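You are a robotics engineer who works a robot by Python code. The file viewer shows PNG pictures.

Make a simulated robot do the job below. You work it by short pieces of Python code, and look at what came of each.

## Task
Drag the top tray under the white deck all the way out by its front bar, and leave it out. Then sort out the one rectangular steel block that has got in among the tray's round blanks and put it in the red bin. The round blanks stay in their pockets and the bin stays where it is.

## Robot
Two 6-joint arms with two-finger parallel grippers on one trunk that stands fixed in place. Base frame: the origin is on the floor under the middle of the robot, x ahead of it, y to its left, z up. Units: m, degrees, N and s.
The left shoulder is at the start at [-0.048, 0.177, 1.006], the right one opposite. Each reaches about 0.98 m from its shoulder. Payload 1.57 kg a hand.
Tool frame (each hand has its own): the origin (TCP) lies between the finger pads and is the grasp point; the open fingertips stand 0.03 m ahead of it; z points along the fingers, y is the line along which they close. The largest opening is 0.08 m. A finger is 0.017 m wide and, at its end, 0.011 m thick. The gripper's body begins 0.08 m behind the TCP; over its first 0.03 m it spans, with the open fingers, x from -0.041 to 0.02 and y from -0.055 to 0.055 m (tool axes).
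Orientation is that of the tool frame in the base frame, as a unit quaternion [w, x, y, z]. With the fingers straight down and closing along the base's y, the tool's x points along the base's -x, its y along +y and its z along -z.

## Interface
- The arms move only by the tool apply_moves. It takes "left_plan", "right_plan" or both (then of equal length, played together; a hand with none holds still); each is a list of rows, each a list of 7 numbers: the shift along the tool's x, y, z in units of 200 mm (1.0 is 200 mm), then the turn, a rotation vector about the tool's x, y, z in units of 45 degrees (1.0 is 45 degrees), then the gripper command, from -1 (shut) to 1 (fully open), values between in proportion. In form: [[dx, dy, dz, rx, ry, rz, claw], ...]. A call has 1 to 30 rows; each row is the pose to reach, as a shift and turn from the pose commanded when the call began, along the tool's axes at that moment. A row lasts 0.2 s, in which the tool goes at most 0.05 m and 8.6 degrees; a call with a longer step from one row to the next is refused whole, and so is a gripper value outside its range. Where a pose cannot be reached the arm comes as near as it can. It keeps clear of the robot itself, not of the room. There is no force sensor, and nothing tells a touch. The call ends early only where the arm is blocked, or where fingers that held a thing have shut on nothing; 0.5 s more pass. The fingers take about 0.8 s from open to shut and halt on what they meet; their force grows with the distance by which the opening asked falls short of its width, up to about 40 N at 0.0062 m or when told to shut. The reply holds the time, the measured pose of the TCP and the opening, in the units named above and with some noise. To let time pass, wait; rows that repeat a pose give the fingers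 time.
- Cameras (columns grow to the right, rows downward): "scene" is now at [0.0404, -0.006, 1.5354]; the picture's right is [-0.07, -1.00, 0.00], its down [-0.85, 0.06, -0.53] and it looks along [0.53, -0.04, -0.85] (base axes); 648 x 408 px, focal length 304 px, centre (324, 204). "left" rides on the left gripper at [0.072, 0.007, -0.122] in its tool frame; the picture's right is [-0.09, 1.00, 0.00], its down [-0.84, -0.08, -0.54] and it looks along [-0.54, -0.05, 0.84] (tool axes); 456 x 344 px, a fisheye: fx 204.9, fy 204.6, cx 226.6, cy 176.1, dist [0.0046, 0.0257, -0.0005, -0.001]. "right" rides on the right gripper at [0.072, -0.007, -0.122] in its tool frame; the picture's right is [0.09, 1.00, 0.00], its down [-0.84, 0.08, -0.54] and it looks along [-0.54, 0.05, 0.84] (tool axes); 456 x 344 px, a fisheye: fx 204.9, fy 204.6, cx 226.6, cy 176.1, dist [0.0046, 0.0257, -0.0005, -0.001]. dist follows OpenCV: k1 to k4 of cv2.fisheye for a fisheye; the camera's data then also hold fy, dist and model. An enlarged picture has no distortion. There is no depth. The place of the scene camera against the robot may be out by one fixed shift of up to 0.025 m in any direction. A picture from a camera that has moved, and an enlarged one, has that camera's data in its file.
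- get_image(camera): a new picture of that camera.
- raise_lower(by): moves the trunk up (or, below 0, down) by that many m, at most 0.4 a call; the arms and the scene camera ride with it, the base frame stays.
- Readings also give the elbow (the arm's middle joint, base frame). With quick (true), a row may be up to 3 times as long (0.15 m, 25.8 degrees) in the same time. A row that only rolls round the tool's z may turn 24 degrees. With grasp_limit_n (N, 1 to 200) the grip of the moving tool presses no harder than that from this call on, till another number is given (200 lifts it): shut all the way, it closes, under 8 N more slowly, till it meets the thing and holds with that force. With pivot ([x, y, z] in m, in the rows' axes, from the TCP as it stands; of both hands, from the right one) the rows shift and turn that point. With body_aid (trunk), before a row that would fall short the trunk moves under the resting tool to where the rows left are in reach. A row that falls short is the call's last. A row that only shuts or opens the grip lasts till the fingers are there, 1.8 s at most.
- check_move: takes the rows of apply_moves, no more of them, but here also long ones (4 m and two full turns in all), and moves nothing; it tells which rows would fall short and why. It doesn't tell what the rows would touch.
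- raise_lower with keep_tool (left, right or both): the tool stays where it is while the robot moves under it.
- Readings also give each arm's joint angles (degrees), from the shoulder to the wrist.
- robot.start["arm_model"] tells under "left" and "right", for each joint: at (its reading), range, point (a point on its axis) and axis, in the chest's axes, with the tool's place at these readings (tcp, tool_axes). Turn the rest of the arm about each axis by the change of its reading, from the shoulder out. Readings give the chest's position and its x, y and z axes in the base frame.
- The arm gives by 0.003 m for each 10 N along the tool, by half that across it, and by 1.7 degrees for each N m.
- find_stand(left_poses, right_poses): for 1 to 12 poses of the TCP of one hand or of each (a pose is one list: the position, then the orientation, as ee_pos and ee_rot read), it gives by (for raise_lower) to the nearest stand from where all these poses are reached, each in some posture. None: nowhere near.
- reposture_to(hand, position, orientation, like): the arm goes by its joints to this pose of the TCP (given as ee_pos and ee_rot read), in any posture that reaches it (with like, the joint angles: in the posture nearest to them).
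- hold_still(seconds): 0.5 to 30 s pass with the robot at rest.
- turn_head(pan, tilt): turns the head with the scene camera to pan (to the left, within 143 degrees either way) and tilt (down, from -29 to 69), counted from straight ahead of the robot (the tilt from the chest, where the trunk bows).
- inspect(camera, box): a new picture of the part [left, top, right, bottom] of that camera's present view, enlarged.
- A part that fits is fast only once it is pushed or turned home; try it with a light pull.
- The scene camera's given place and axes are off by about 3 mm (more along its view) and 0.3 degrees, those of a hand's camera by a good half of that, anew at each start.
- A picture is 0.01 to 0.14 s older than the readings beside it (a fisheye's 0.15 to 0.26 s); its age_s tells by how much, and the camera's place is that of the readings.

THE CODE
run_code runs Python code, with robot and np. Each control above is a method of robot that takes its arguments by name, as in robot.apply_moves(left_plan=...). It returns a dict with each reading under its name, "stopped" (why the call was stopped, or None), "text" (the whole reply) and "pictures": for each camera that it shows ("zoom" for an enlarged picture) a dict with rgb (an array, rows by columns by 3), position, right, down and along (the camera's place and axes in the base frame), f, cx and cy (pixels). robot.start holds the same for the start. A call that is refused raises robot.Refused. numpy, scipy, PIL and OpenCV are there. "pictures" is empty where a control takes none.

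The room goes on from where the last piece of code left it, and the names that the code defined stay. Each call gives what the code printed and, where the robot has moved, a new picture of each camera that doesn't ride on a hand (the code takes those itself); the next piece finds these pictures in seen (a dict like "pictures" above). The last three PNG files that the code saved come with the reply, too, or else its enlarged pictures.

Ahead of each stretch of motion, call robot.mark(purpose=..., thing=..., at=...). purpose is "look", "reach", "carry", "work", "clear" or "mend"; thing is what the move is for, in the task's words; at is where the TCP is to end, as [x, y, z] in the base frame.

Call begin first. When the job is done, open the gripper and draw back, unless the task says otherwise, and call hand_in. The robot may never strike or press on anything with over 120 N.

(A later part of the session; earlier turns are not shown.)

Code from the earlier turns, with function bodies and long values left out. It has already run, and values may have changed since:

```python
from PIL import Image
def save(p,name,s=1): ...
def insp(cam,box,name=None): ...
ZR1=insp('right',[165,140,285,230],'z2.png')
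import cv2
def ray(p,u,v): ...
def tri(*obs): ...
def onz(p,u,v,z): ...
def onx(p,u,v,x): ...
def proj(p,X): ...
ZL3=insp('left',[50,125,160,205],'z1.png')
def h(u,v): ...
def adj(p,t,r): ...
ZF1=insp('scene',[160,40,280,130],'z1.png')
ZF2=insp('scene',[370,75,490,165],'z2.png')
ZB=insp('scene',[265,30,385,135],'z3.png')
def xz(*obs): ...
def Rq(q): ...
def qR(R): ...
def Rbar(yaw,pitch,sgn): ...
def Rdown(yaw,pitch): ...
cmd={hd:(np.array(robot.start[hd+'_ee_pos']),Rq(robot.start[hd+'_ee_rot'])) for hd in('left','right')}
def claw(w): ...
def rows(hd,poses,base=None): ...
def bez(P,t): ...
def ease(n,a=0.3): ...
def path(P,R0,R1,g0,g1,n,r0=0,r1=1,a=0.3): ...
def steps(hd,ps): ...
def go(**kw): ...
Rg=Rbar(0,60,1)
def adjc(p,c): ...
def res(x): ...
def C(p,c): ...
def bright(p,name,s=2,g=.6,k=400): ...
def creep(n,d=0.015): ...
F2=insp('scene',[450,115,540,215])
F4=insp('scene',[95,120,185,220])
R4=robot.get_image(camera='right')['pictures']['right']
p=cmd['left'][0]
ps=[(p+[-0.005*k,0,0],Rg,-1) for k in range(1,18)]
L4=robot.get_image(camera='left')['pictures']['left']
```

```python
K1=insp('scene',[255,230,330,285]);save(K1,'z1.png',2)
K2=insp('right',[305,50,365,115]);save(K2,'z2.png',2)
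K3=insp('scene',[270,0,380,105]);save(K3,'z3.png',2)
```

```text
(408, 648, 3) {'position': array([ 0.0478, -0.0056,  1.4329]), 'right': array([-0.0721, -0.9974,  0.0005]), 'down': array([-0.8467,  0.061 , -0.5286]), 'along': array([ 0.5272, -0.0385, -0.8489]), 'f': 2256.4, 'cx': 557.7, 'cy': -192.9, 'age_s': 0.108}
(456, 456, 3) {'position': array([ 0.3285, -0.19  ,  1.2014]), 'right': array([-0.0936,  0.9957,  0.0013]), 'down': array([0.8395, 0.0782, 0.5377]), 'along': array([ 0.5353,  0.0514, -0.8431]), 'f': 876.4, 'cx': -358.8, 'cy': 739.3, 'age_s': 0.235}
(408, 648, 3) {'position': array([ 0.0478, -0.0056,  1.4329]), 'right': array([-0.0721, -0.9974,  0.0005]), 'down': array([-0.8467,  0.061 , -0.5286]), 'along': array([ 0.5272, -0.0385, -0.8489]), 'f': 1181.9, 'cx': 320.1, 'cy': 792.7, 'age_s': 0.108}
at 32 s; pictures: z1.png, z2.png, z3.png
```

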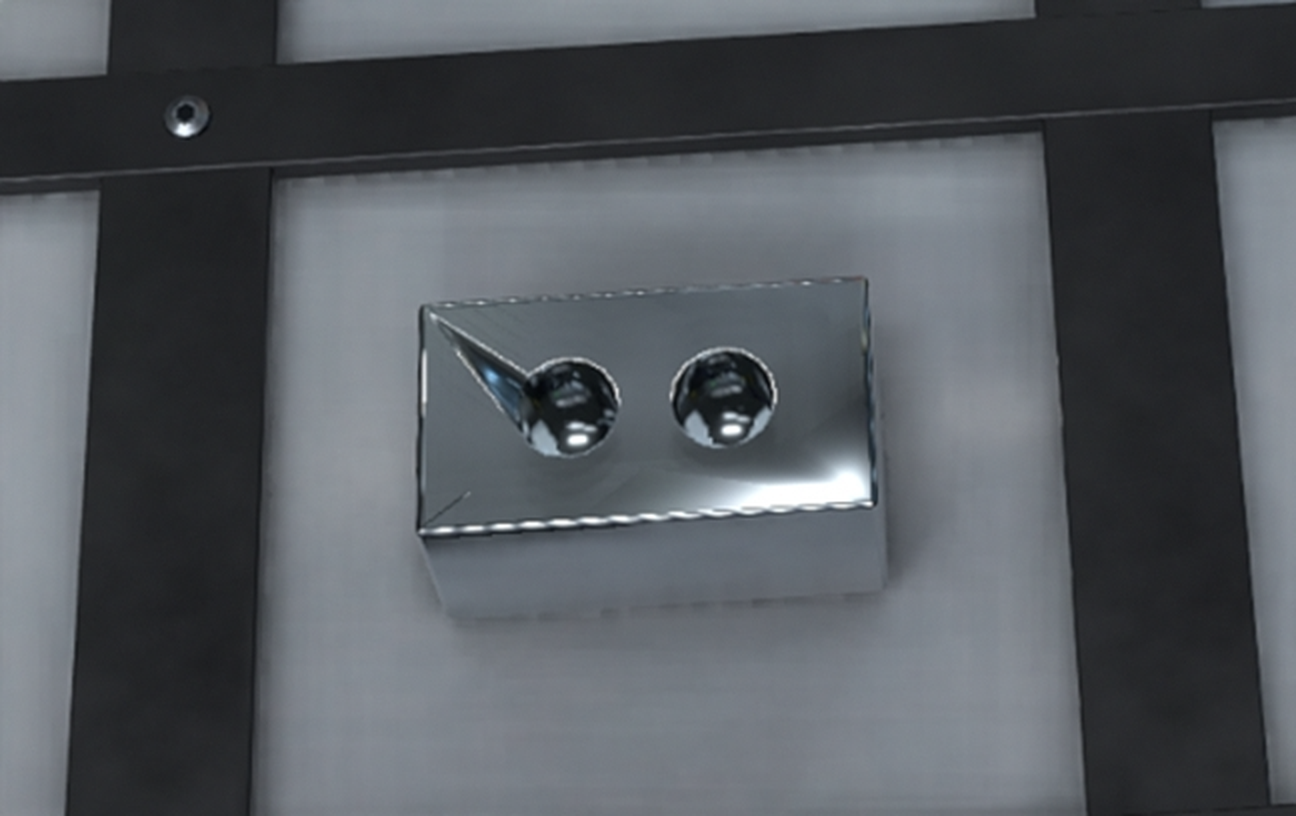

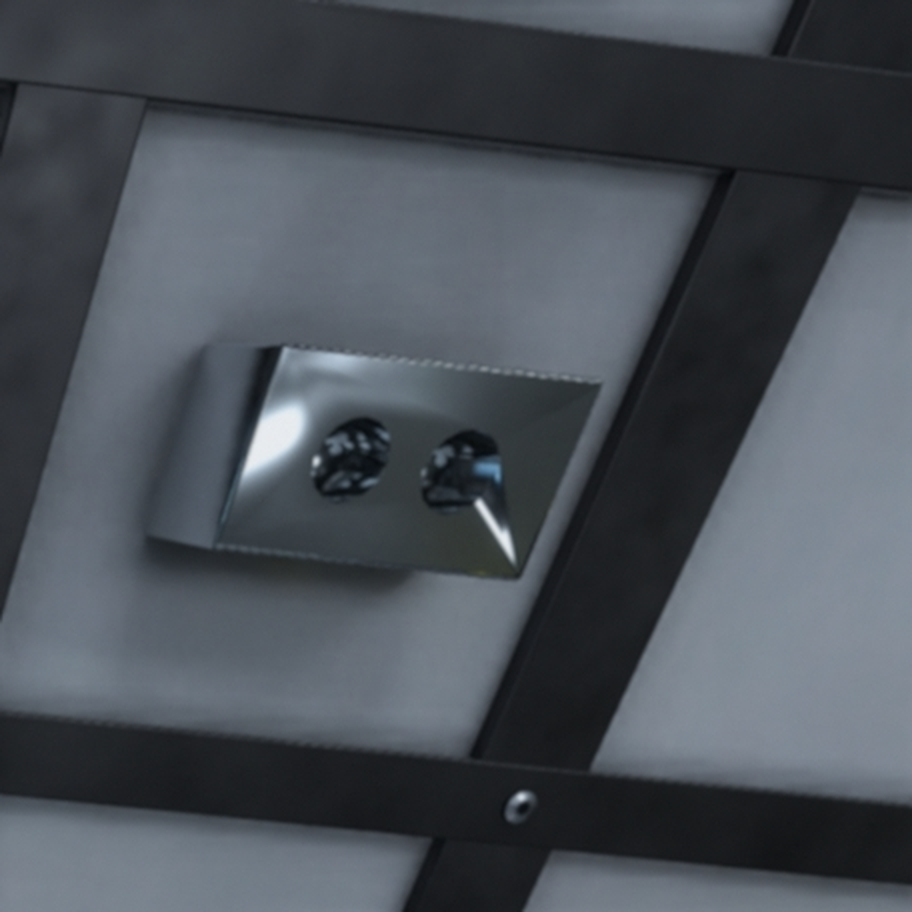

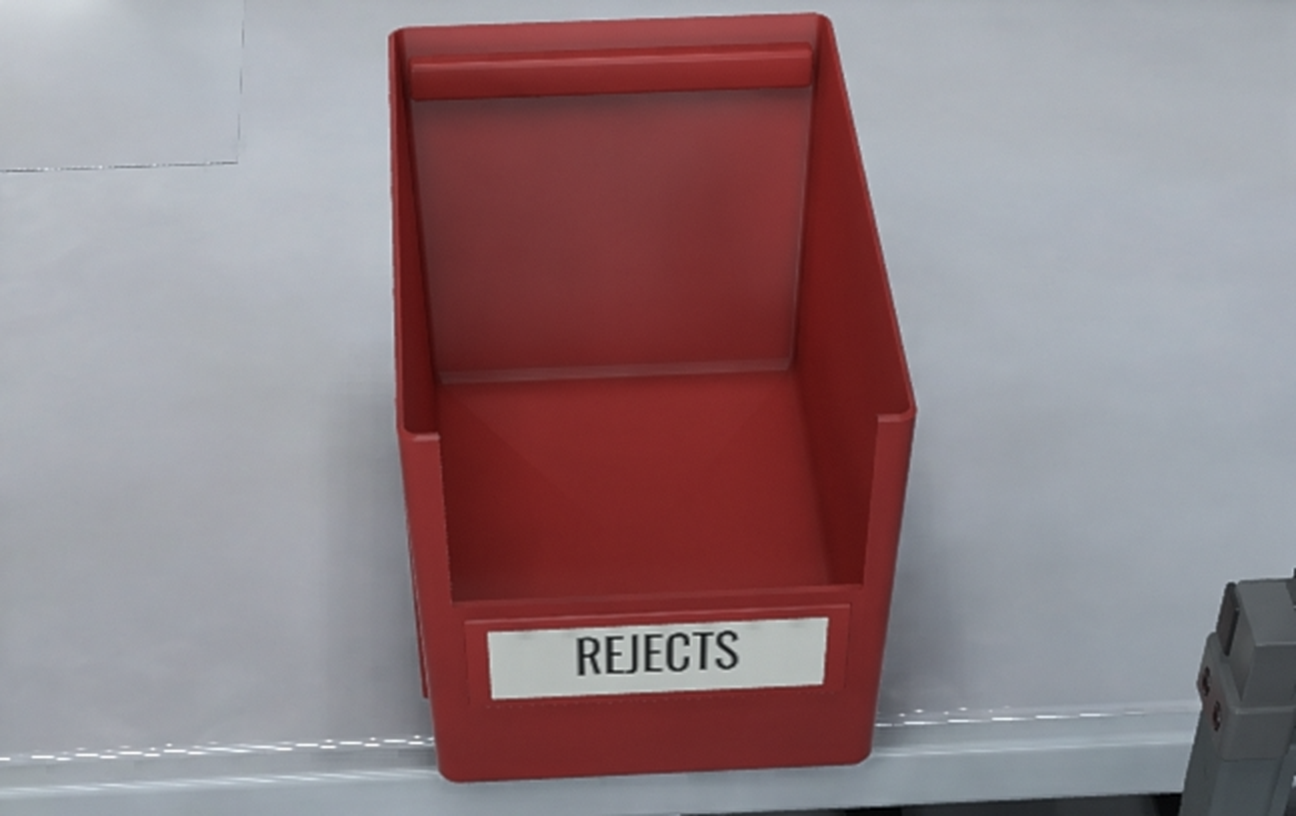

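```python
k1,k2,k3=C(K1,'S'),C(K2,'R'),C(K3,'S')
cs=[]
for n,a,b in [('screw',(187,116),(520,807)),('near-left',(419,533),(602,381)),('near-right',(876,505),(279,345)),('far-right',(866,277),(215,547)),('far-left',(422,305),(521,578)),('base near-right',(886,590),(205,345))]:
    X,e=tri((k1,*h(*a)),(k2,*h(*b)));print(n,X,e);cs.append(X)
print('centre',np.mean(cs[1:5],0))
zl3=C(ZL3,'L');zr1=C(ZR1,'R');zb=C(ZB,'S')
print('label BR',tri((k3,*h(825,685)),(zl3,*h(627,640)),(zr1,308,361)))
print('label TR',tri((k3,*h(828,617)),(zl3,*h(598,682)),(zr1,311,388)))
print('notch R',tri((k3,*h(862,585)),(zl3,*h(563,707)),(zr1,297,402)))
print('flange R top',tri((k3,*h(879,418)),(zl3,*h(464,822))))
xf=0.703
for n,uv in [('notch L',(453,602)),('notch R',(862,585)),('flL',(439,436)),('flR',(879,418)),('outL',(399,430)),('outR',(916,410)),('botL',(452,781)),('botR',(860,764))]:
    print(n,onx(k3,*h(*uv),xf))
for n,uv in [('topbackL',(391,33)),('topbackR',(830,18))]:print(n,onz(k3,*h(*uv),1.025))
for n,uv in [('floorbackL',(443,384)),('floorbackR',(792,370))]:print(n,onz(k3,*h(*uv),0.903))
# gripper body's size from the start pictures
zf=C(ZF1,'S')
print('body corner',onx(zf,343,114,0.5237-0.02),onx(zf,333,55,0.5237-0.02))
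zf2=C(ZF2,'S')
for uv in[(497,126),(632,80),(475,40)]:print('cam housing',onx(zf2,*uv,0.3986-0.085),onx(zf2,*uv,0.3986-0.1))
```

```text
screw [0.3944 0.1324 0.7378] [0.0008, 0.0008]
near-left [0.3066 0.0884 0.7681] [0.0009, 0.0009]
near-right [0.3067 0.0187 0.7669] [0.0009, 0.0009]
far-right [0.3441 0.0188 0.7681] [0.0008, 0.0008]
far-left [0.3437 0.0883 0.7689] [0.0009, 0.0009]
base near-right [0.3063 0.019  0.731 ] [0.0006, 0.0006]
centre [0.3253 0.0535 0.768 ]
label BR (array([ 0.694 , -0.1039,  0.937 ]), [0.0004, 0.0005, 0.0007])
label TR (array([ 0.6954, -0.1036,  0.9604]), [0.0005, 0.0005, 0.0006])
notch R (array([ 0.6987, -0.1135,  0.9695]), [0.0005, 0.0005, 0.001])
flange R top (array([ 0.697 , -0.114 ,  1.0251]), [0.0005, 0.0005])
notch L [0.703  0.013  0.9663]
notch R [ 0.703  -0.1142  0.9659]
flL [0.703  0.0133 1.0209]
flR [ 0.703  -0.1149  1.0207]
outL [0.703  0.0247 1.0232]
outR [ 0.703  -0.1256  1.0227]
botL [0.703  0.018  0.8989]
botR [ 0.703  -0.1189  0.898 ]
topbackL [0.928  0.0238 1.025 ]
topbackR [ 0.9275 -0.1254  1.025 ]
floorbackL [0.9247 0.0152 0.903 ]
floorbackR [ 0.9244 -0.1186  0.903 ]
body corner [0.5037 0.1272 1.2352] [0.5037 0.1245 1.2568]
cam housing [ 0.3136 -0.1813  1.2997] [ 0.2986 -0.1711  1.3126]
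cam housing [ 0.3136 -0.2096  1.3116] [ 0.2986 -0.1978  1.3239]
cam housing [ 0.3136 -0.1658  1.3251] [ 0.2986 -0.1565  1.3366]
at 32 s; pictures: none, as the robot has not moved
```

```python
TH=50
Rp=Rdown(-90,TH);Rb=Rdown(0,TH)
print(Rp.as_matrix().T)
GP=np.array([0.3253,0.0535+0.0095,0.7665])
for th in(45,48,50,55):
    print(th,[robot.find_stand(left_poses=[[x,-0.05,z]+qR(Rdown(0,th))]).get('by') for x,z in((0.70,1.035),(0.745,1.025),(0.755,0.99),(0.755,0.94))])
rel=np.array([0.1015,-0.066,0.7515])
g56=claw(0.056)
ps=[(rel,Rg,-1),(rel,Rg,g56)]
prep=GP+[0,0.012,0.05]
ps+=path([rel,rel+[-0.012,0,0.11],prep+[-0.06,0.0,0.10],prep+[0,0.012,0.05],prep],Rg,Rp,g56,claw(0.07),13,0.15,0.9)
print(steps('left',ps))
for p,R,g in ps:
    w=(g+1)*.04
    print(p,p+R.apply([0,w/2,.03]),p+R.apply([0,-w/2,.03]))
print(robot.check_move(left_plan=rows('left',ps+[(GP,Rp,1)]))['text'])
```

```text
[[-0.      0.766  -0.6428]
 [ 1.      0.      0.    ]
 [ 0.     -0.6428 -0.766 ]]
45 [0.1, 0.1, 0.1, 0.1]
48 [0.1, 0.1, 0.1, 0.1]
50 [0.1, 0.1, 0.1, 0.1]
55 [0.1, None, None, None]
(np.float64(0.03946571033309601), np.float64(7.26951706500732))
[ 0.1015 -0.066   0.7515] [ 0.1165 -0.066   0.7255] [ 0.1165 -0.066   0.7255]
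[ 0.1015 -0.066   0.7515] [ 0.1407 -0.066   0.7395] [ 0.0923 -0.066   0.7115]
[ 0.1011 -0.0659  0.7565] [ 0.1403 -0.0659  0.7446] [ 0.0918 -0.0659  0.7166]
[ 0.1016 -0.0642  0.7716] [ 0.1409 -0.0642  0.7596] [ 0.0924 -0.0642  0.7316]
[ 0.108  -0.0574  0.795 ] [ 0.1473 -0.0574  0.783 ] [ 0.0988 -0.0574  0.755 ]
[ 0.1252 -0.0424  0.822 ] [ 0.1644 -0.044   0.8084] [ 0.1133 -0.0449  0.7823]
[ 0.1505 -0.0222  0.8444] [ 0.1895 -0.0263  0.8287] [ 0.1347 -0.0283  0.8057]
[ 0.1795 -0.0006  0.8603] [ 0.218  -0.0073  0.8426] [ 0.1597 -0.01    0.8234]
[0.2107 0.0213 0.8705] [0.2487 0.0117 0.8511] [0.187  0.0088 0.836 ]
[0.2436 0.0426 0.8746] [0.2808 0.0301 0.8537] [0.2161 0.0274 0.8431]
[0.2776 0.0621 0.8707] [0.3139 0.0465 0.8486] [0.2465 0.0447 0.8428]
[0.3068 0.0752 0.856 ] [0.3421 0.0567 0.8332] [0.2726 0.0562 0.8319]
[0.3215 0.078  0.836 ] [0.3565 0.0587 0.813 ] [0.2865 0.0587 0.813 ]
[0.3251 0.0761 0.8214] [0.3601 0.0568 0.7985] [0.2901 0.0568 0.7985]
[0.3253 0.075  0.8165] [0.3603 0.0557 0.7935] [0.2903 0.0557 0.7935]
every row is in reach
at 32 s; pictures: scene
```

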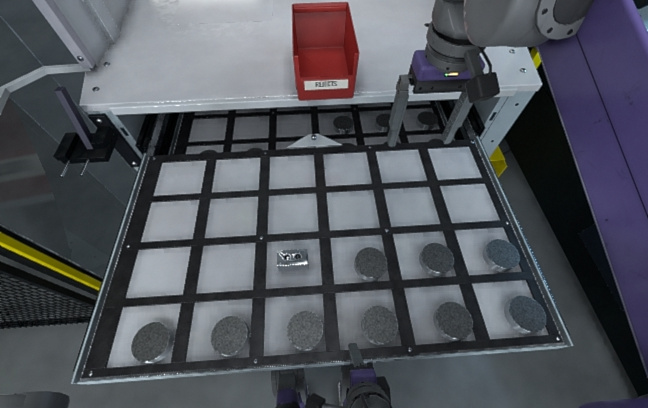

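```python
robot.mark(purpose='clear',thing="top tray's front bar",at=[float(v) for v in rel])
r=go(left=ps[:2])
if not r['stopped'] and r['left_width']>0.045:
    robot.mark(purpose='reach',thing="rectangular steel block",at=[float(v) for v in GP])
    r=go(left=ps[2:])
L6=robot.get_image(camera='left')['pictures']['left']
def overlay(p,pts,name,s=2):
    im=cv2.resize(np.ascontiguousarray(p['rgb']).astype('uint8'),None,fx=s,fy=s,interpolation=cv2.INTER_CUBIC)
    for X in pts:
        u=(proj(p,X)+.5)*s-.5;cv2.circle(im,(int(round(u[0])),int(round(u[1]))),3,(0,255,0),1)
    Image.fromarray(im).save(name)
overlay(C(L6,'L'),cs[:5]+[[0.3065,0.0884,0.7315],[0.3439,0.0884,0.7315]],'l.png')
M1=insp('left',[160,75,290,185]);overlay(C(M1,'L'),cs[:5]+[[0.3065,0.0884,0.7315],[0.3439,0.0884,0.7315]],'z1.png')
```

```text
None
clock: 32.5
left_ee_pos: [0.1005, -0.0647, 0.7499]
left_ee_rot: [0.188, 0.682, 0.683, 0.183]
left_width: 0.0557
left_joint angles: [-77.0, 5.4, 0.0, 158.6, -40.2, 81.3, -9.7]
left_elbow: [-0.0031, 0.1457, 1.2375]
right_ee_pos: [0.3989, -0.1828, 1.0808]
right_ee_rot: [-0.001, 0.0, 1.0, 0.0]
right_width: 0.0797
right_joint angles: [0.8, 0.5, 0.0, 65.1, 0.1, 79.4, -0.8]
right_elbow: [-0.0078, -0.1776, 1.2418]
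left joints allow a turn about the tool's z of: [160.0, -120.0]
trunk travel left (down, up): [-0.187, 0.14]
chest position: [-0.1027, 0.0002, 0.9099]
chest axes: [[0.9825, 0.0, -0.186], [0.0, 1.0, 0.0001], [0.186, -0.0001, 0.9825]]
head pan, tilt: [-4.1, 57.9]
None
clock: 35.5
left_ee_pos: [0.3257, 0.0746, 0.8168]
left_ee_rot: [0.245, 0.663, 0.665, -0.239]
left_width: 0.0699
left_joint angles: [6.2, 4.2, 0.0, 127.0, 41.2, 85.5, -101.7]
left_elbow: [0.0148, 0.1807, 1.2336]
right_ee_pos: [0.3984, -0.1828, 1.0808]
right_ee_rot: [-0.001, 0.0, 1.0, 0.0]
right_width: 0.0797
right_joint angles: [0.8, 0.5, 0.0, 65.1, 0.1, 79.4, -0.8]
right_elbow: [-0.0056, -0.1742, 1.244]
left joints allow a turn about the tool's z of: [70.0, -270.0]
trunk travel left (down, up): [-0.187, 0.14]
chest position: [-0.1031, 0.0003, 0.91]
chest axes: [[0.9826, 0.0, -0.1856], [0.0, 1.0, 0.0], [0.1856, 0.0, 0.9826]]
head pan, tilt: [-4.1, 57.9]
(456, 456, 3) {'position': array([0.3313, 0.2101, 0.8619]), 'right': array([ 0.9957, -0.0664,  0.0653]), 'down': array([-0.0819, -0.2902,  0.9534]), 'along': array([-0.0443, -0.9546, -0.2944]), 'f': 638.1, 'cx': 233.8, 'cy': 391.3, 'age_s': 0.25}
at 36 s; pictures: scene, l.png, z1.png
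```

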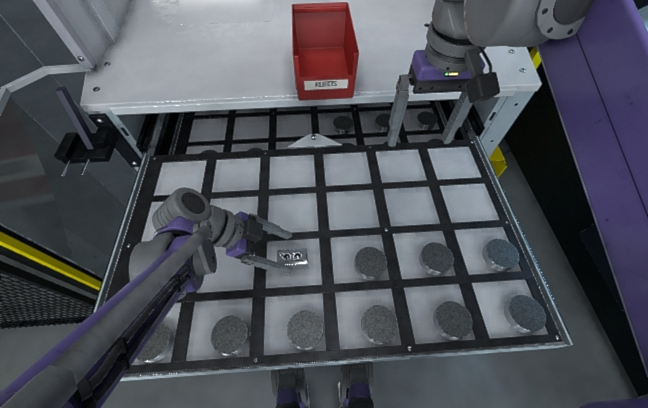

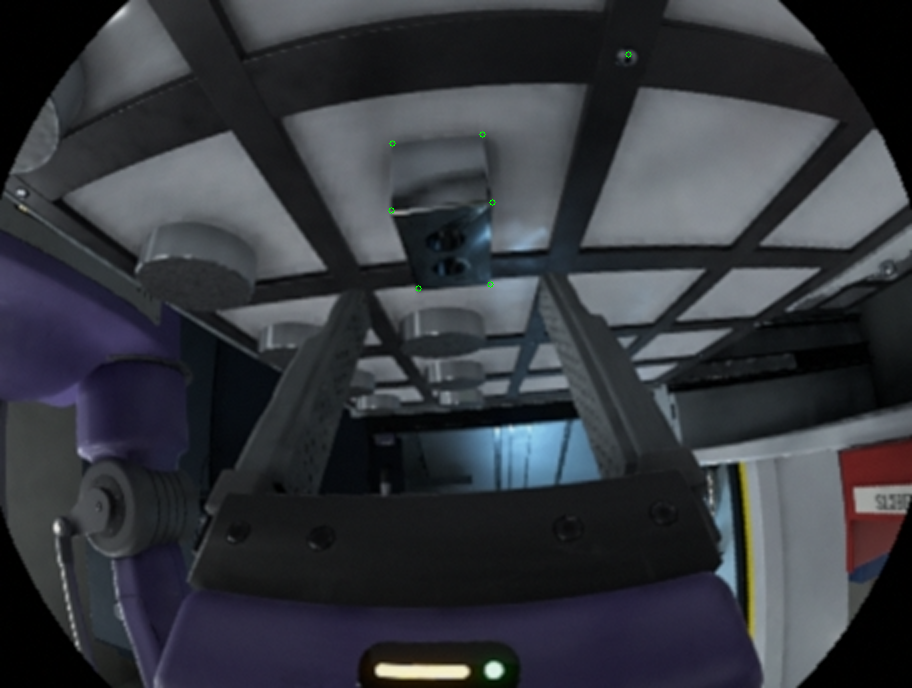

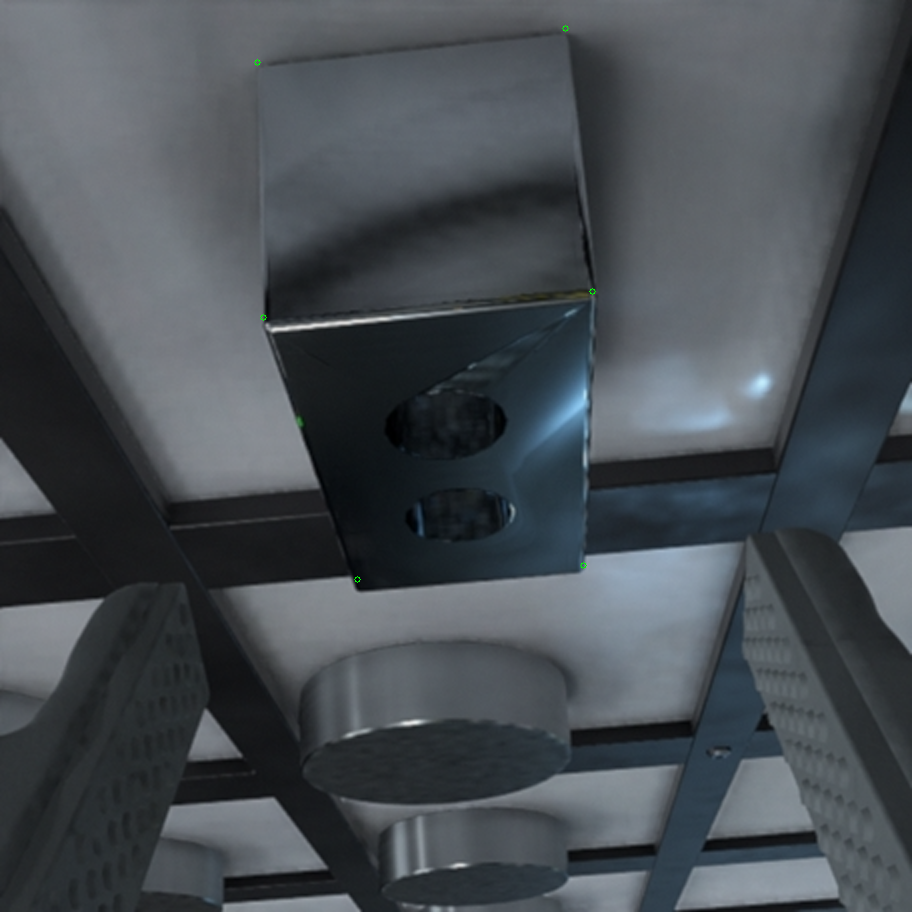

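```python
GP=np.array([0.3255,0.0630,0.767])
robot.mark(purpose='reach',thing="rectangular steel block",at=[float(v) for v in GP])
ps=path([cmd['left'][0],GP],Rp,Rp,claw(.07),claw(.06),5)+[(GP,Rp,-1)]
r=go(left=ps)
L7=robot.get_image(camera='left')['pictures']['left'];save(L7,'l0.png',2)
if not r['stopped'] and 0.03<r['left_width']<0.042:
    robot.mark(purpose='carry',thing="rectangular steel block",at=[0.755,-0.05,0.941])
    Rm=Rdown(-65,TH)
    Pm=np.array([0.43,0.04,0.875])
    ps=path([GP,GP+[0,0,0.10],Pm],Rp,Rm,-1,-1,9,0.3,1)
    print(steps('left',ps))
    r=go(left=ps)
    L8=robot.get_image(camera='left')['pictures']['left'];save(L8,'l.png',2)
```

```text
None
clock: 37.6
left_ee_pos: [0.3264, 0.0622, 0.7654]
left_ee_rot: [0.243, 0.663, 0.666, -0.243]
left_width: 0.0376
left_joint angles: [4.2, 12.2, 0.0, 137.1, 41.0, 84.5, -99.9]
left_elbow: [0.0609, 0.1821, 1.22]
right_ee_pos: [0.3985, -0.1827, 1.0807]
right_ee_rot: [-0.001, 0.0, 1.0, 0.0]
right_width: 0.0797
right_joint angles: [0.8, 0.5, 0.0, 65.1, 0.1, 79.4, -0.8]
right_elbow: [-0.0056, -0.1742, 1.244]
left joints allow a turn about the tool's z of: [70.0, -270.0]
trunk travel left (down, up): [-0.187, 0.14]
chest position: [-0.103, 0.0003, 0.91]
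chest axes: [[0.9826, 0.0, -0.1857], [0.0, 1.0, 0.0], [0.1857, 0.0, 0.9826]]
head pan, tilt: [-4.1, 57.9]
(np.float64(0.02701745839738168), np.float64(5.639097744360895))
None
clock: 39.7
left_ee_pos: [0.4294, 0.0393, 0.8753]
left_ee_rot: [0.29, 0.505, 0.791, -0.186]
left_width: 0.0376
left_joint angles: [-1.1, 2.9, 0.0, 113.1, 39.6, 65.1, -76.6]
left_elbow: [0.0062, 0.1774, 1.2408]
right_ee_pos: [0.399, -0.1827, 1.0806]
right_ee_rot: [-0.001, 0.0, 1.0, 0.0]
right_width: 0.0797
right_joint angles: [0.8, 0.5, 0.0, 65.1, 0.1, 79.4, -0.8]
right_elbow: [-0.0056, -0.1742, 1.244]
left joints allow a turn about the tool's z of: [90.0, -240.0]
trunk travel left (down, up): [-0.187, 0.14]
chest position: [-0.1026, 0.0003, 0.91]
chest axes: [[0.9825, 0.0, -0.1861], [0.0, 1.0, 0.0], [0.1861, 0.0, 0.9825]]
head pan, tilt: [-4.1, 57.9]
at 40 s; pictures: scene, l0.png, l.png
```

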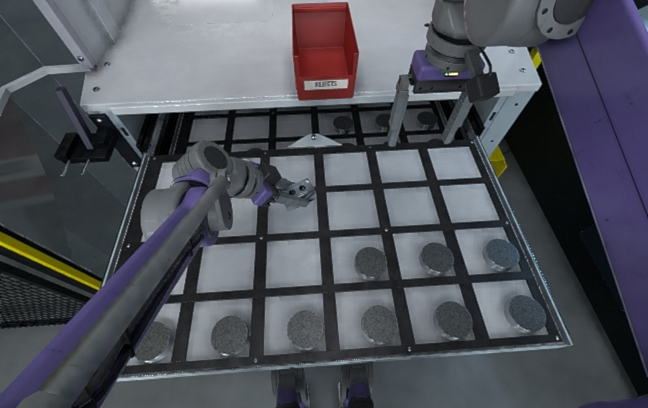

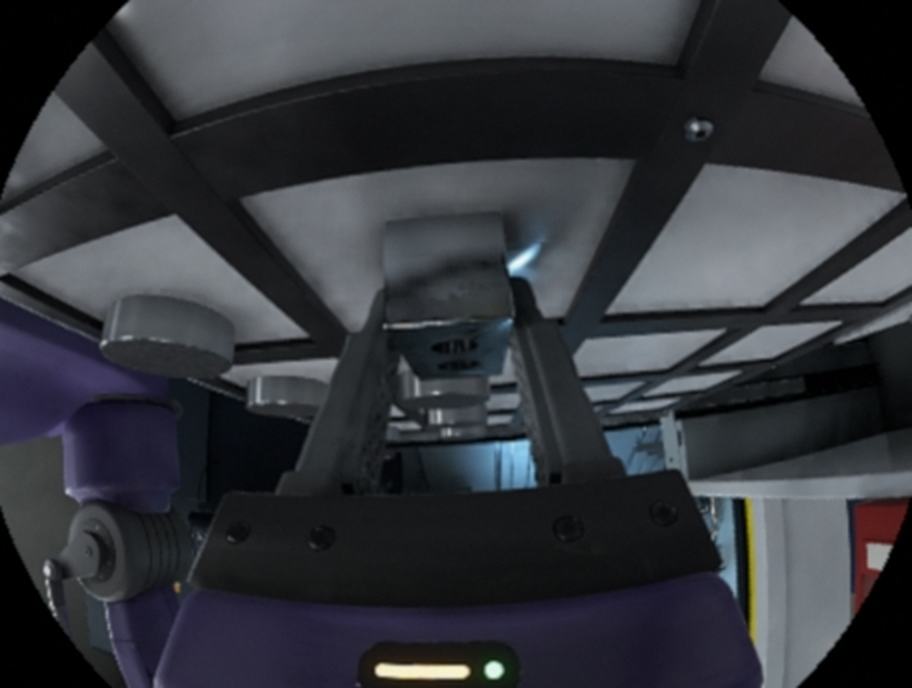

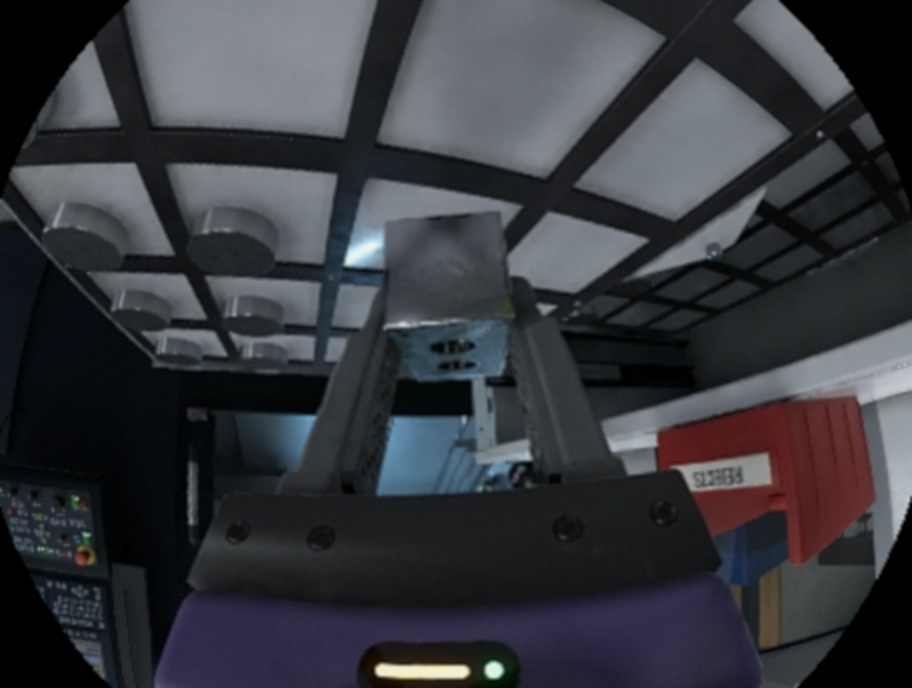

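```python
N1=insp('left',[320,185,445,290]);save(N1,'z1.png',2)
robot.mark(purpose='carry',thing="rectangular steel block",at=[0.755,-0.05,0.941])
r=robot.raise_lower(by=0.11);print(r['stopped'],r['text'])
print(np.array(r['left_ee_pos'])-cmd['left'][0])
cmd['left']=(np.array(r['left_ee_pos']),Rm)
PA=np.array([0.752,-0.050,1.005])
p0=cmd['left'][0]
ps=path([p0,p0+[0.06,-0.06,0.05],[0.62,-0.055,1.045],[0.75,-0.05,1.07],PA],Rm,Rb,-1,-1,16,0,0.65)
print(steps('left',ps))
for p,R,g in ps:print(p,R.apply([0,0,1]))
print(robot.check_move(left_plan=rows('left',ps+[(np.array([0.755,-0.05,0.94]),Rb,-1)]))['text'])
```

```text
(456, 456, 3) {'position': array([0.3785, 0.1634, 0.9227]), 'right': array([0.9318, 0.3583, 0.0589]), 'down': array([ 0.053 , -0.2947,  0.9542]), 'along': array([ 0.3593, -0.8858, -0.2936]), 'f': 217.4, 'cx': -10.3, 'cy': -10.3, 'age_s': 0.234}
None clock: 41.6
left_ee_pos: [0.429, 0.0402, 0.9827]
left_ee_rot: [0.288, 0.506, 0.792, -0.184]
left_width: 0.0376
left_joint angles: [-1.2, 3.3, 0.0, 120.3, 38.3, 68.2, -73.7]
left_elbow: [0.0169, 0.1725, 1.3546]
right_ee_pos: [0.3957, -0.1834, 1.1897]
right_ee_rot: [-0.001, 0.0, 1.0, 0.0]
right_width: 0.0797
right_joint angles: [0.9, -1.6, 0.0, 71.9, 0.1, 83.4, -0.9]
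right_elbow: [-0.0111, -0.1766, 1.36]
trunk travel left (down, up): [-0.297, 0.03]
chest position: [-0.072, -0.0004, 1.0206]
chest axes: [[0.9931, 0.0, -0.1172], [0.0, 1.0, 0.0], [0.1172, 0.0, 0.9931]]
head pan, tilt: [-4.1, 57.9]
[-0.001   0.0002  0.1077]
(np.float64(0.033153955008015525), np.float64(8.921933085501863))
[0.4311 0.0381 0.9844] [ 0.2811 -0.5781 -0.766 ]
[0.4379 0.032  0.9894] [ 0.3089 -0.5637 -0.766 ]
[0.4501 0.0225 0.997 ] [ 0.3535 -0.5369 -0.766 ]
[0.4689 0.0104 1.0062] [ 0.4121 -0.4933 -0.766 ]
[ 0.4951 -0.003   1.0162] [ 0.4794 -0.4282 -0.766 ]
[ 0.5247 -0.015   1.0249] [ 0.54   -0.3486 -0.766 ]
[ 0.5556 -0.0249  1.0321] [ 0.5876 -0.2606 -0.766 ]
[ 0.5872 -0.0329  1.0378] [ 0.6209 -0.1664 -0.766 ]
[ 0.6195 -0.0393  1.0422] [ 0.6392 -0.0681 -0.766 ]
[ 0.6521 -0.0442  1.0448] [ 0.6428  0.     -0.766 ]
[ 0.6851 -0.0476  1.0449] [ 0.6428  0.     -0.766 ]
[ 0.7158 -0.0496  1.0407] [ 0.6428  0.     -0.766 ]
[ 0.7379 -0.0501  1.0314] [ 0.6428  0.     -0.766 ]
[ 0.749  -0.0501  1.0184] [ 0.6428  0.     -0.766 ]
[ 0.7517 -0.05    1.0084] [ 0.6428  0.     -0.766 ]
[ 0.752 -0.05   1.005] [ 0.6428  0.     -0.766 ]
every row is in reach
at 42 s; pictures: scene, z1.png
```

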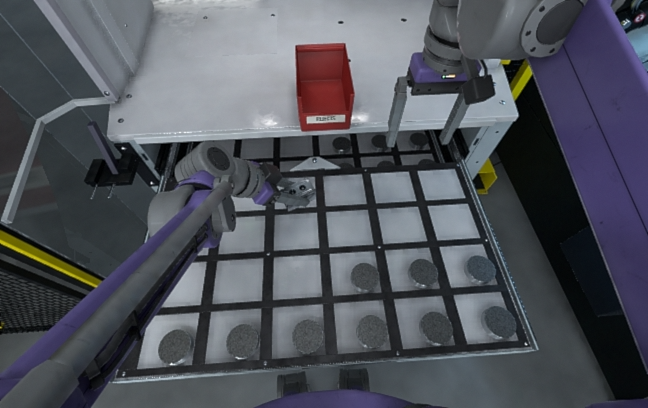

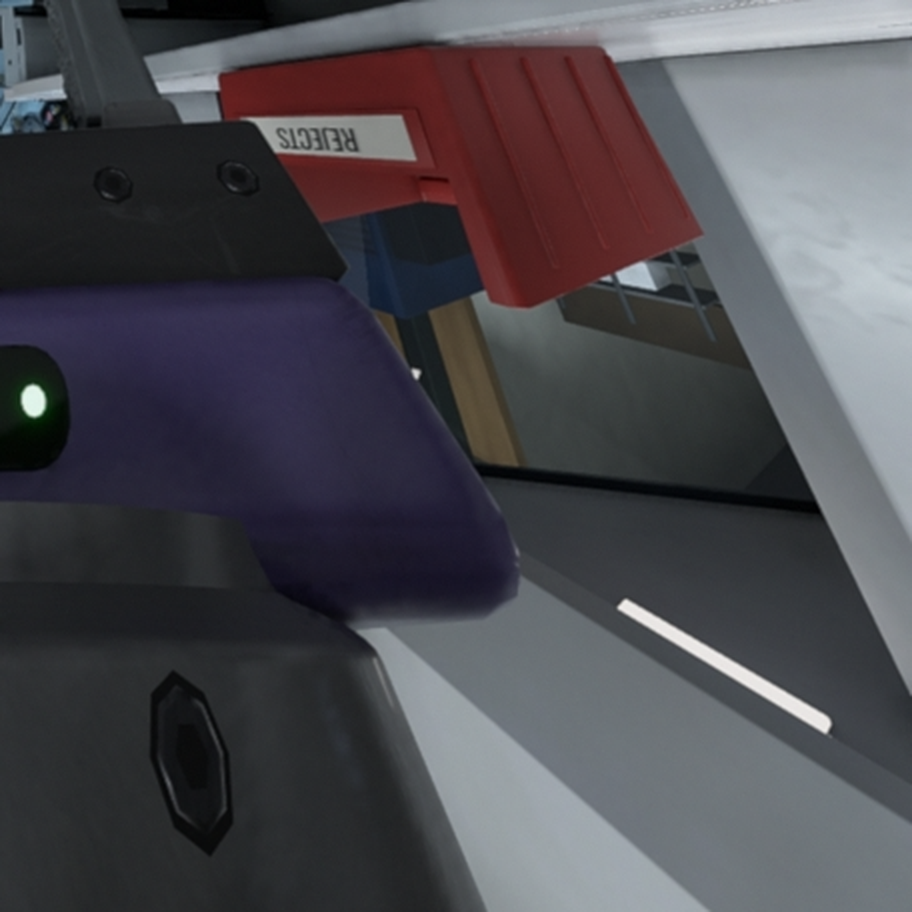

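```python
n1=C(N1,'L')
print('bottom front',onx(n1,*h(415,46),0.699),onx(n1,*h(222,74),0.699))
o,d=ray(n1,*h(602,47));print('bottom rear',o+d*(0.022-o[1])/d[1])
print('notch L',tri((n1,*h(449,178)),(k3,*h(453,602))))
ps=path([p0,p0+[0.06,-0.06,0.05],[0.62,-0.055,1.045],[0.75,-0.05,1.07],PA],Rm,Rb,-1,-1,17,0,0.68)
print(steps('left',ps))
robot.mark(purpose='carry',thing="rectangular steel block",at=[0.755,-0.05,0.941])
r=go(left=ps)
L9=robot.get_image(camera='left')['pictures']['left']
binpts=[[0.6987,-0.1135,0.9695],[0.6987,0.013,0.9695],[0.697,-0.114,1.025],[0.697,0.0133,1.025],[0.9247,0.0152,0.903],[0.9244,-0.1186,0.903]]
overlay(C(L9,'L'),binpts,'l.png')
R9=insp('right',[200,170,330,270]);save(R9,'r.png',2)
```

```text
bottom front [0.699  0.0219 0.9013] [ 0.699  -0.1071  0.904 ]
bottom rear [0.9497 0.022  0.9026]
notch L (array([0.7   , 0.0145, 0.9698]), [0.0019, 0.0019])
(np.float64(0.031222870863710256), np.float64(8.031301482701824))
None
clock: 46.0
left_ee_pos: [0.7533, -0.0494, 1.0079]
left_ee_rot: [0.344, 0.0, 0.939, -0.001]
left_width: 0.0376
left_joint angles: [-19.7, 47.1, 0.0, 89.6, -19.7, 46.4, 27.6]
left_elbow: [0.2189, 0.0927, 1.2177]
right_ee_pos: [0.3981, -0.1834, 1.1889]
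right_ee_rot: [-0.001, 0.0, 1.0, 0.0]
right_width: 0.0797
right_joint angles: [0.9, -1.6, 0.0, 71.7, 0.1, 83.3, -0.9]
right_elbow: [-0.0111, -0.1766, 1.36]
left joints allow a turn about the tool's z of: [200.0, -140.0]
trunk travel left (down, up): [-0.297, 0.03]
chest position: [-0.0705, 0.0008, 1.0202]
chest axes: [[0.993, 0.0, -0.1185], [0.0, 1.0, 0.0], [0.1185, 0.0, 0.993]]
head pan, tilt: [-4.1, 57.9]
(456, 456, 3) {'position': array([ 0.3277, -0.1895,  1.3124]), 'right': array([-0.093 ,  0.9957, -0.0003]), 'down': array([0.8378, 0.0783, 0.5403]), 'along': array([ 0.538 ,  0.0501, -0.8414]), 'f': 620.7, 'cx': 86.8, 'cy': 70.0, 'age_s': 0.247}
at 46 s; pictures: scene, l.png, r.png
```

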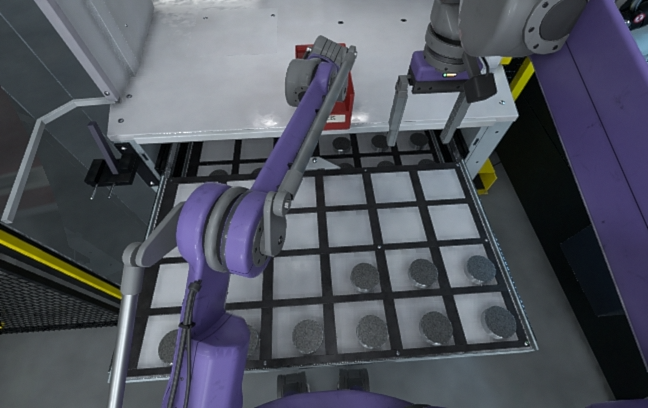

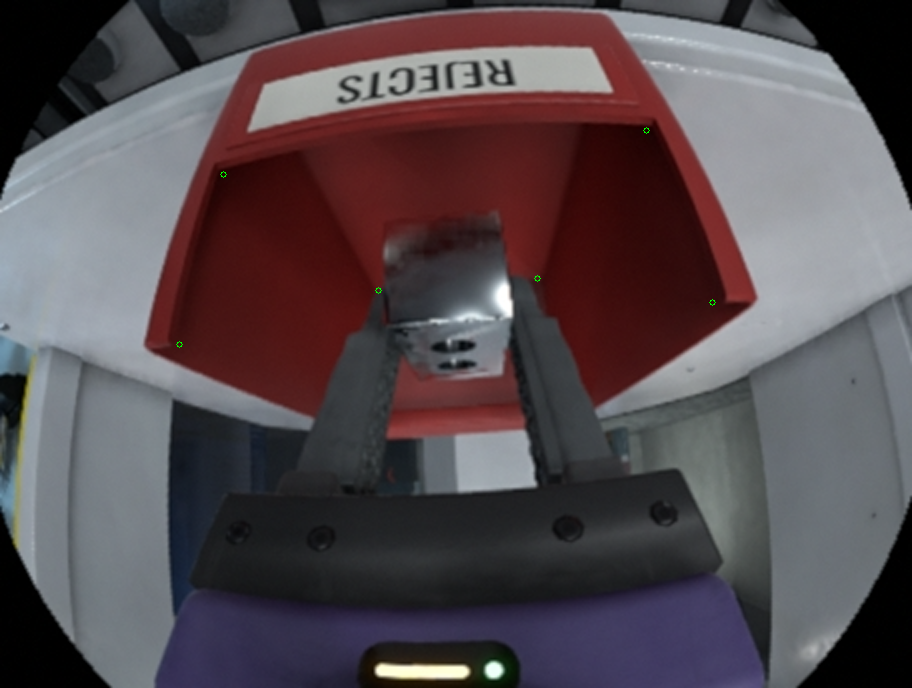

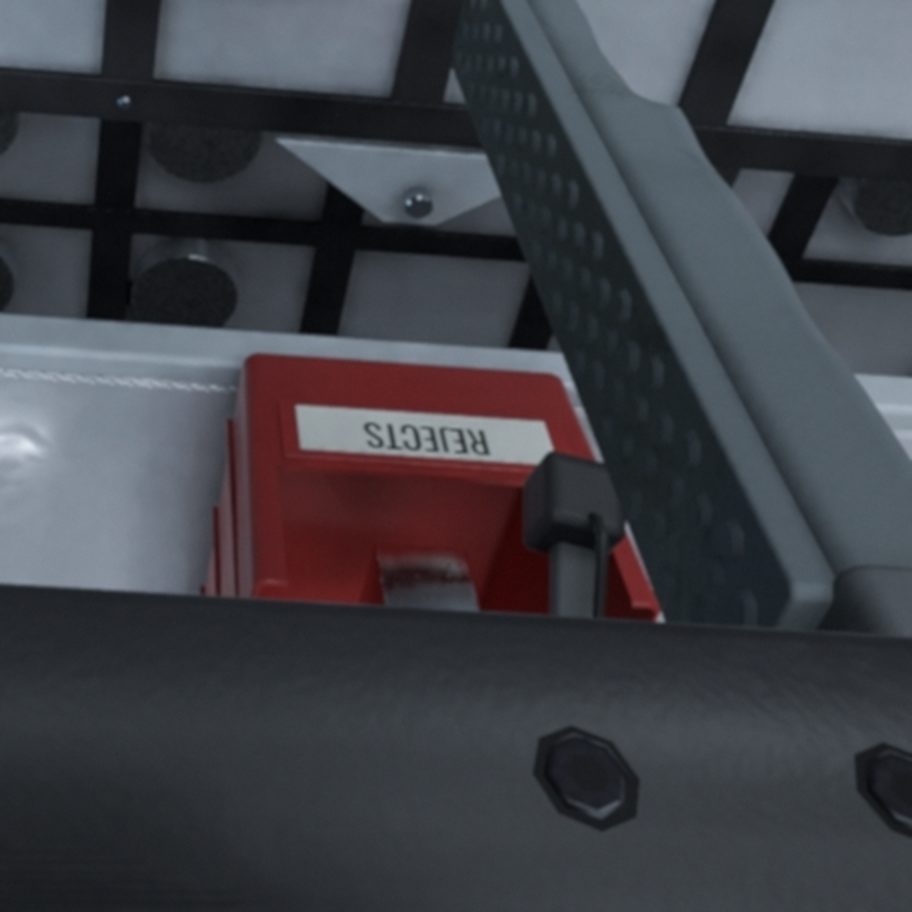

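```python
l9=C(L9,'L')
print(tri((l9,*h(215,166)),(k3,*h(862,585)),(zl3,*h(563,707))))
print(tri((l9,*h(654,121)),(k3,*h(453,602)),(n1,*h(449,178))))
PB=np.array([0.751,-0.050,0.938])
robot.mark(purpose='carry',thing="rectangular steel block",at=[float(v) for v in PB])
r=go(left=path([PA,PB],Rb,Rb,-1,-1,8,a=0.4))
L10=robot.get_image(camera='left')['pictures']['left']
overlay(C(L10,'L'),binpts,'l.png')
R10=insp('right',[220,200,310,260]);save(R10,'r.png',2)
```

```text
(array([ 0.696 , -0.1131,  0.9702]), [0.0019, 0.0005, 0.0015])
(array([0.6971, 0.0151, 0.9697]), [0.0018, 0.0023, 0.0025])
None
clock: 47.9
left_ee_pos: [0.7507, -0.0519, 0.9417]
left_ee_rot: [0.344, 0.0, 0.939, -0.001]
left_width: 0.0376
left_joint angles: [-19.6, 49.9, 0.0, 99.5, -19.6, 46.4, 27.6]
left_elbow: [0.2286, 0.0877, 1.2103]
right_ee_pos: [0.3981, -0.1834, 1.1888]
right_ee_rot: [-0.001, 0.0, 1.0, 0.0]
right_width: 0.0797
right_joint angles: [0.9, -1.6, 0.0, 71.7, 0.1, 83.3, -0.9]
right_elbow: [-0.0111, -0.1766, 1.36]
left joints allow a turn about the tool's z of: [200.0, -140.0]
trunk travel left (down, up): [-0.297, 0.03]
chest position: [-0.0704, 0.0008, 1.0201]
chest axes: [[0.9929, 0.0, -0.1185], [0.0, 1.0, 0.0], [0.1185, 0.0, 0.9929]]
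head pan, tilt: [-4.1, 57.9]
(456, 456, 3) {'position': array([ 0.3277, -0.1895,  1.3124]), 'right': array([-0.093 ,  0.9957, -0.0003]), 'down': array([0.8378, 0.0783, 0.5403]), 'along': array([ 0.538 ,  0.05  , -0.8414]), 'f': 928.6, 'cx': 31.5, 'cy': -40.3, 'age_s': 0.24}
at 48 s; pictures: scene, l.png, r.png
```

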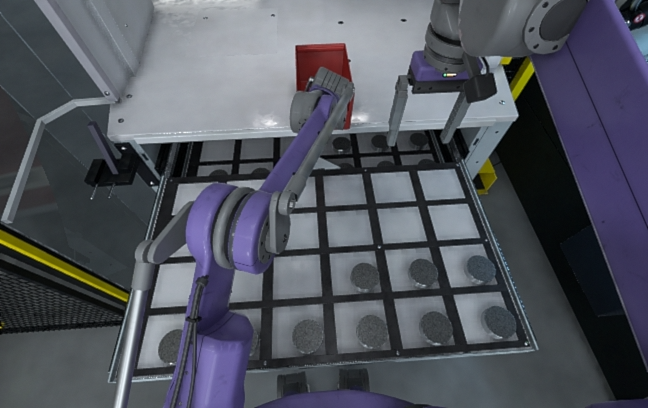

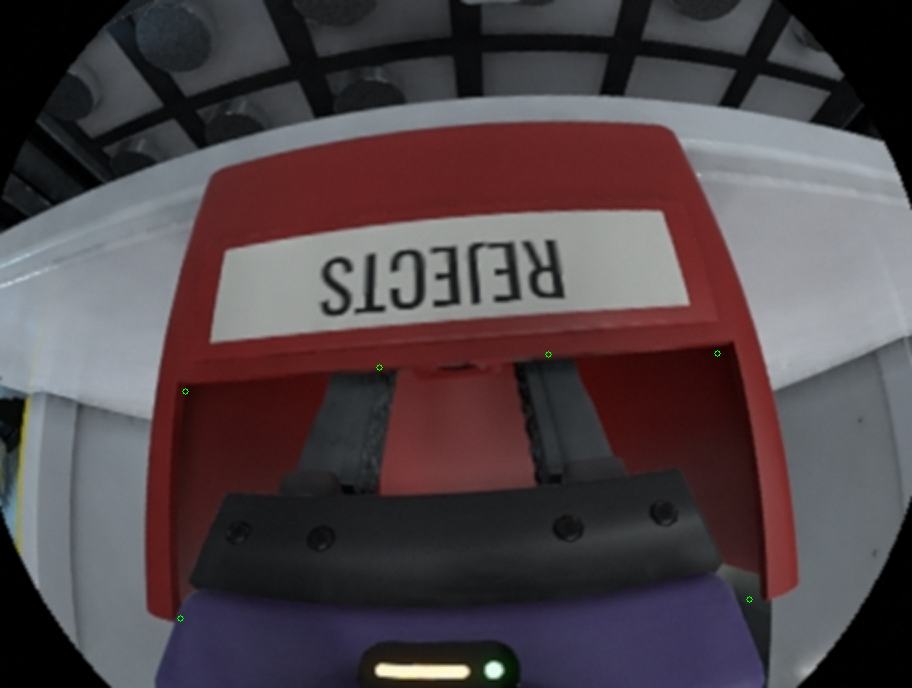

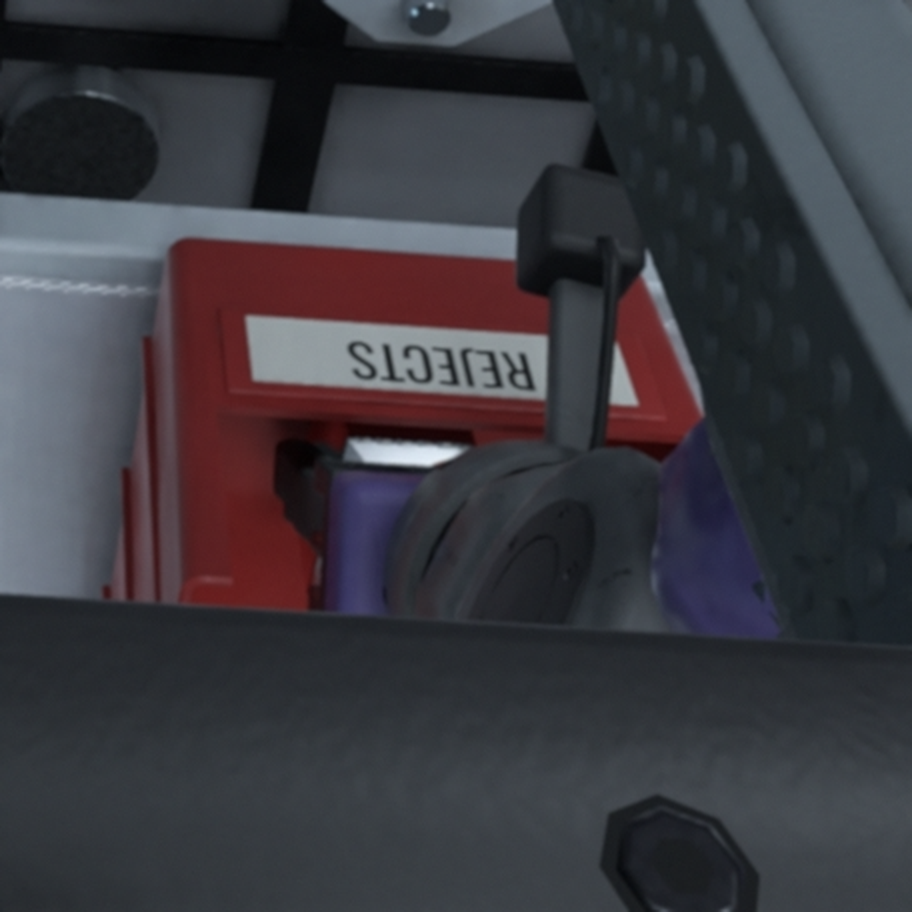

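```python
PE=np.array([0.60,0.06,1.09])
robot.mark(purpose='clear',thing="rectangular steel block",at=[float(v) for v in PE])
g=claw(0.06)
out=path([PB,PB+[-0.015,0,0.12],[0.66,-0.07,1.10],PE],Rb,Rb,g,1,12,0.5,1)
print(steps('left',out))
for p,R,_ in out:print(p,p+R.apply([0,0,.03]))
ck=robot.check_move(left_plan=rows('left',out));print(ck['text'])
if 'fall short' not in ck['text']:
    r=go(left=[(PB,Rb,g)]+out)
    V1=insp('scene',[265,30,385,135]);save(V1,'z1.png',2)
    L11=robot.get_image(camera='left')['pictures']['left'];save(L11,'l.png',2)
    V2=insp('scene',[100,150,550,400]);
    overlay(C(V2,'S'),[cs[0],[0.7033-0.58,-0.1831,0.7381],[0.7032-0.58,-0.4969,0.7376],[0.704-0.58,0.1322,0.738]],'z2.png')
```

```text
(np.float64(0.03426576606732458), np.float64(0.0))
[ 0.7504 -0.05    0.9427] [ 0.7697 -0.05    0.9197]
[ 0.748  -0.0501  0.9568] [ 0.7673 -0.0501  0.9339]
[ 0.7425 -0.0506  0.98  ] [ 0.7618 -0.0506  0.957 ]
[ 0.7307 -0.0511  1.0112] [ 0.75   -0.0511  0.9883]
[ 0.7131 -0.0496  1.0406] [ 0.7324 -0.0496  1.0176]
[ 0.6899 -0.0428  1.0648] [ 0.7092 -0.0428  1.0418]
[ 0.6641 -0.0275  1.081 ] [ 0.6833 -0.0275  1.058 ]
[ 0.64   -0.0045  1.089 ] [ 0.6593 -0.0045  1.066 ]
[0.6203 0.0223 1.0914] [0.6396 0.0223 1.0684]
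[0.6084 0.0429 1.0911] [0.6277 0.0429 1.0681]
[0.602  0.0557 1.0903] [0.6213 0.0557 1.0673]
[0.6  0.06 1.09] [0.6193 0.06   1.067 ]
every row is in reach
None
clock: 51.7
left_ee_pos: [0.6001, 0.0607, 1.0924]
left_ee_rot: [0.342, 0.001, 0.94, -0.003]
left_width: 0.0799
left_joint angles: [-13.8, 11.4, 0.0, 96.2, -13.9, 44.8, 19.6]
left_elbow: [0.064, 0.158, 1.3441]
right_ee_pos: [0.3977, -0.1827, 1.1905]
right_ee_rot: [-0.001, 0.0, 1.0, 0.0]
right_width: 0.0797
right_joint angles: [0.9, -1.6, 0.0, 71.7, 0.1, 83.3, -0.9]
right_elbow: [-0.0111, -0.1766, 1.36]
left joints allow a turn about the tool's z of: [190.0, -150.0]
trunk travel left (down, up): [-0.297, 0.03]
chest position: [-0.071, 0.0008, 1.0201]
chest axes: [[0.993, 0.0, -0.1179], [0.0, 1.0, 0.0], [0.1179, 0.0, 0.993]]
head pan, tilt: [-4.1, 57.9]
(408, 648, 3) {'position': array([ 0.04  , -0.0059,  1.5464]), 'right': array([-0.0721, -0.9974,  0.    ]), 'down': array([-0.8453,  0.0611, -0.5308]), 'along': array([ 0.5294, -0.0383, -0.8475]), 'f': 1181.9, 'cx': 320.1, 'cy': 676.1, 'age_s': 0.098}
(408, 648, 3) {'position': array([ 0.04  , -0.0059,  1.5464]), 'right': array([-0.0721, -0.9974,  0.    ]), 'down': array([-0.8453,  0.0611, -0.5308]), 'along': array([ 0.5294, -0.0383, -0.8475]), 'f': 438.0, 'cx': 322.6, 'cy': 114.2, 'age_s': 0.098}
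at 52 s; pictures: scene, z1.png, l.png, z2.png
```

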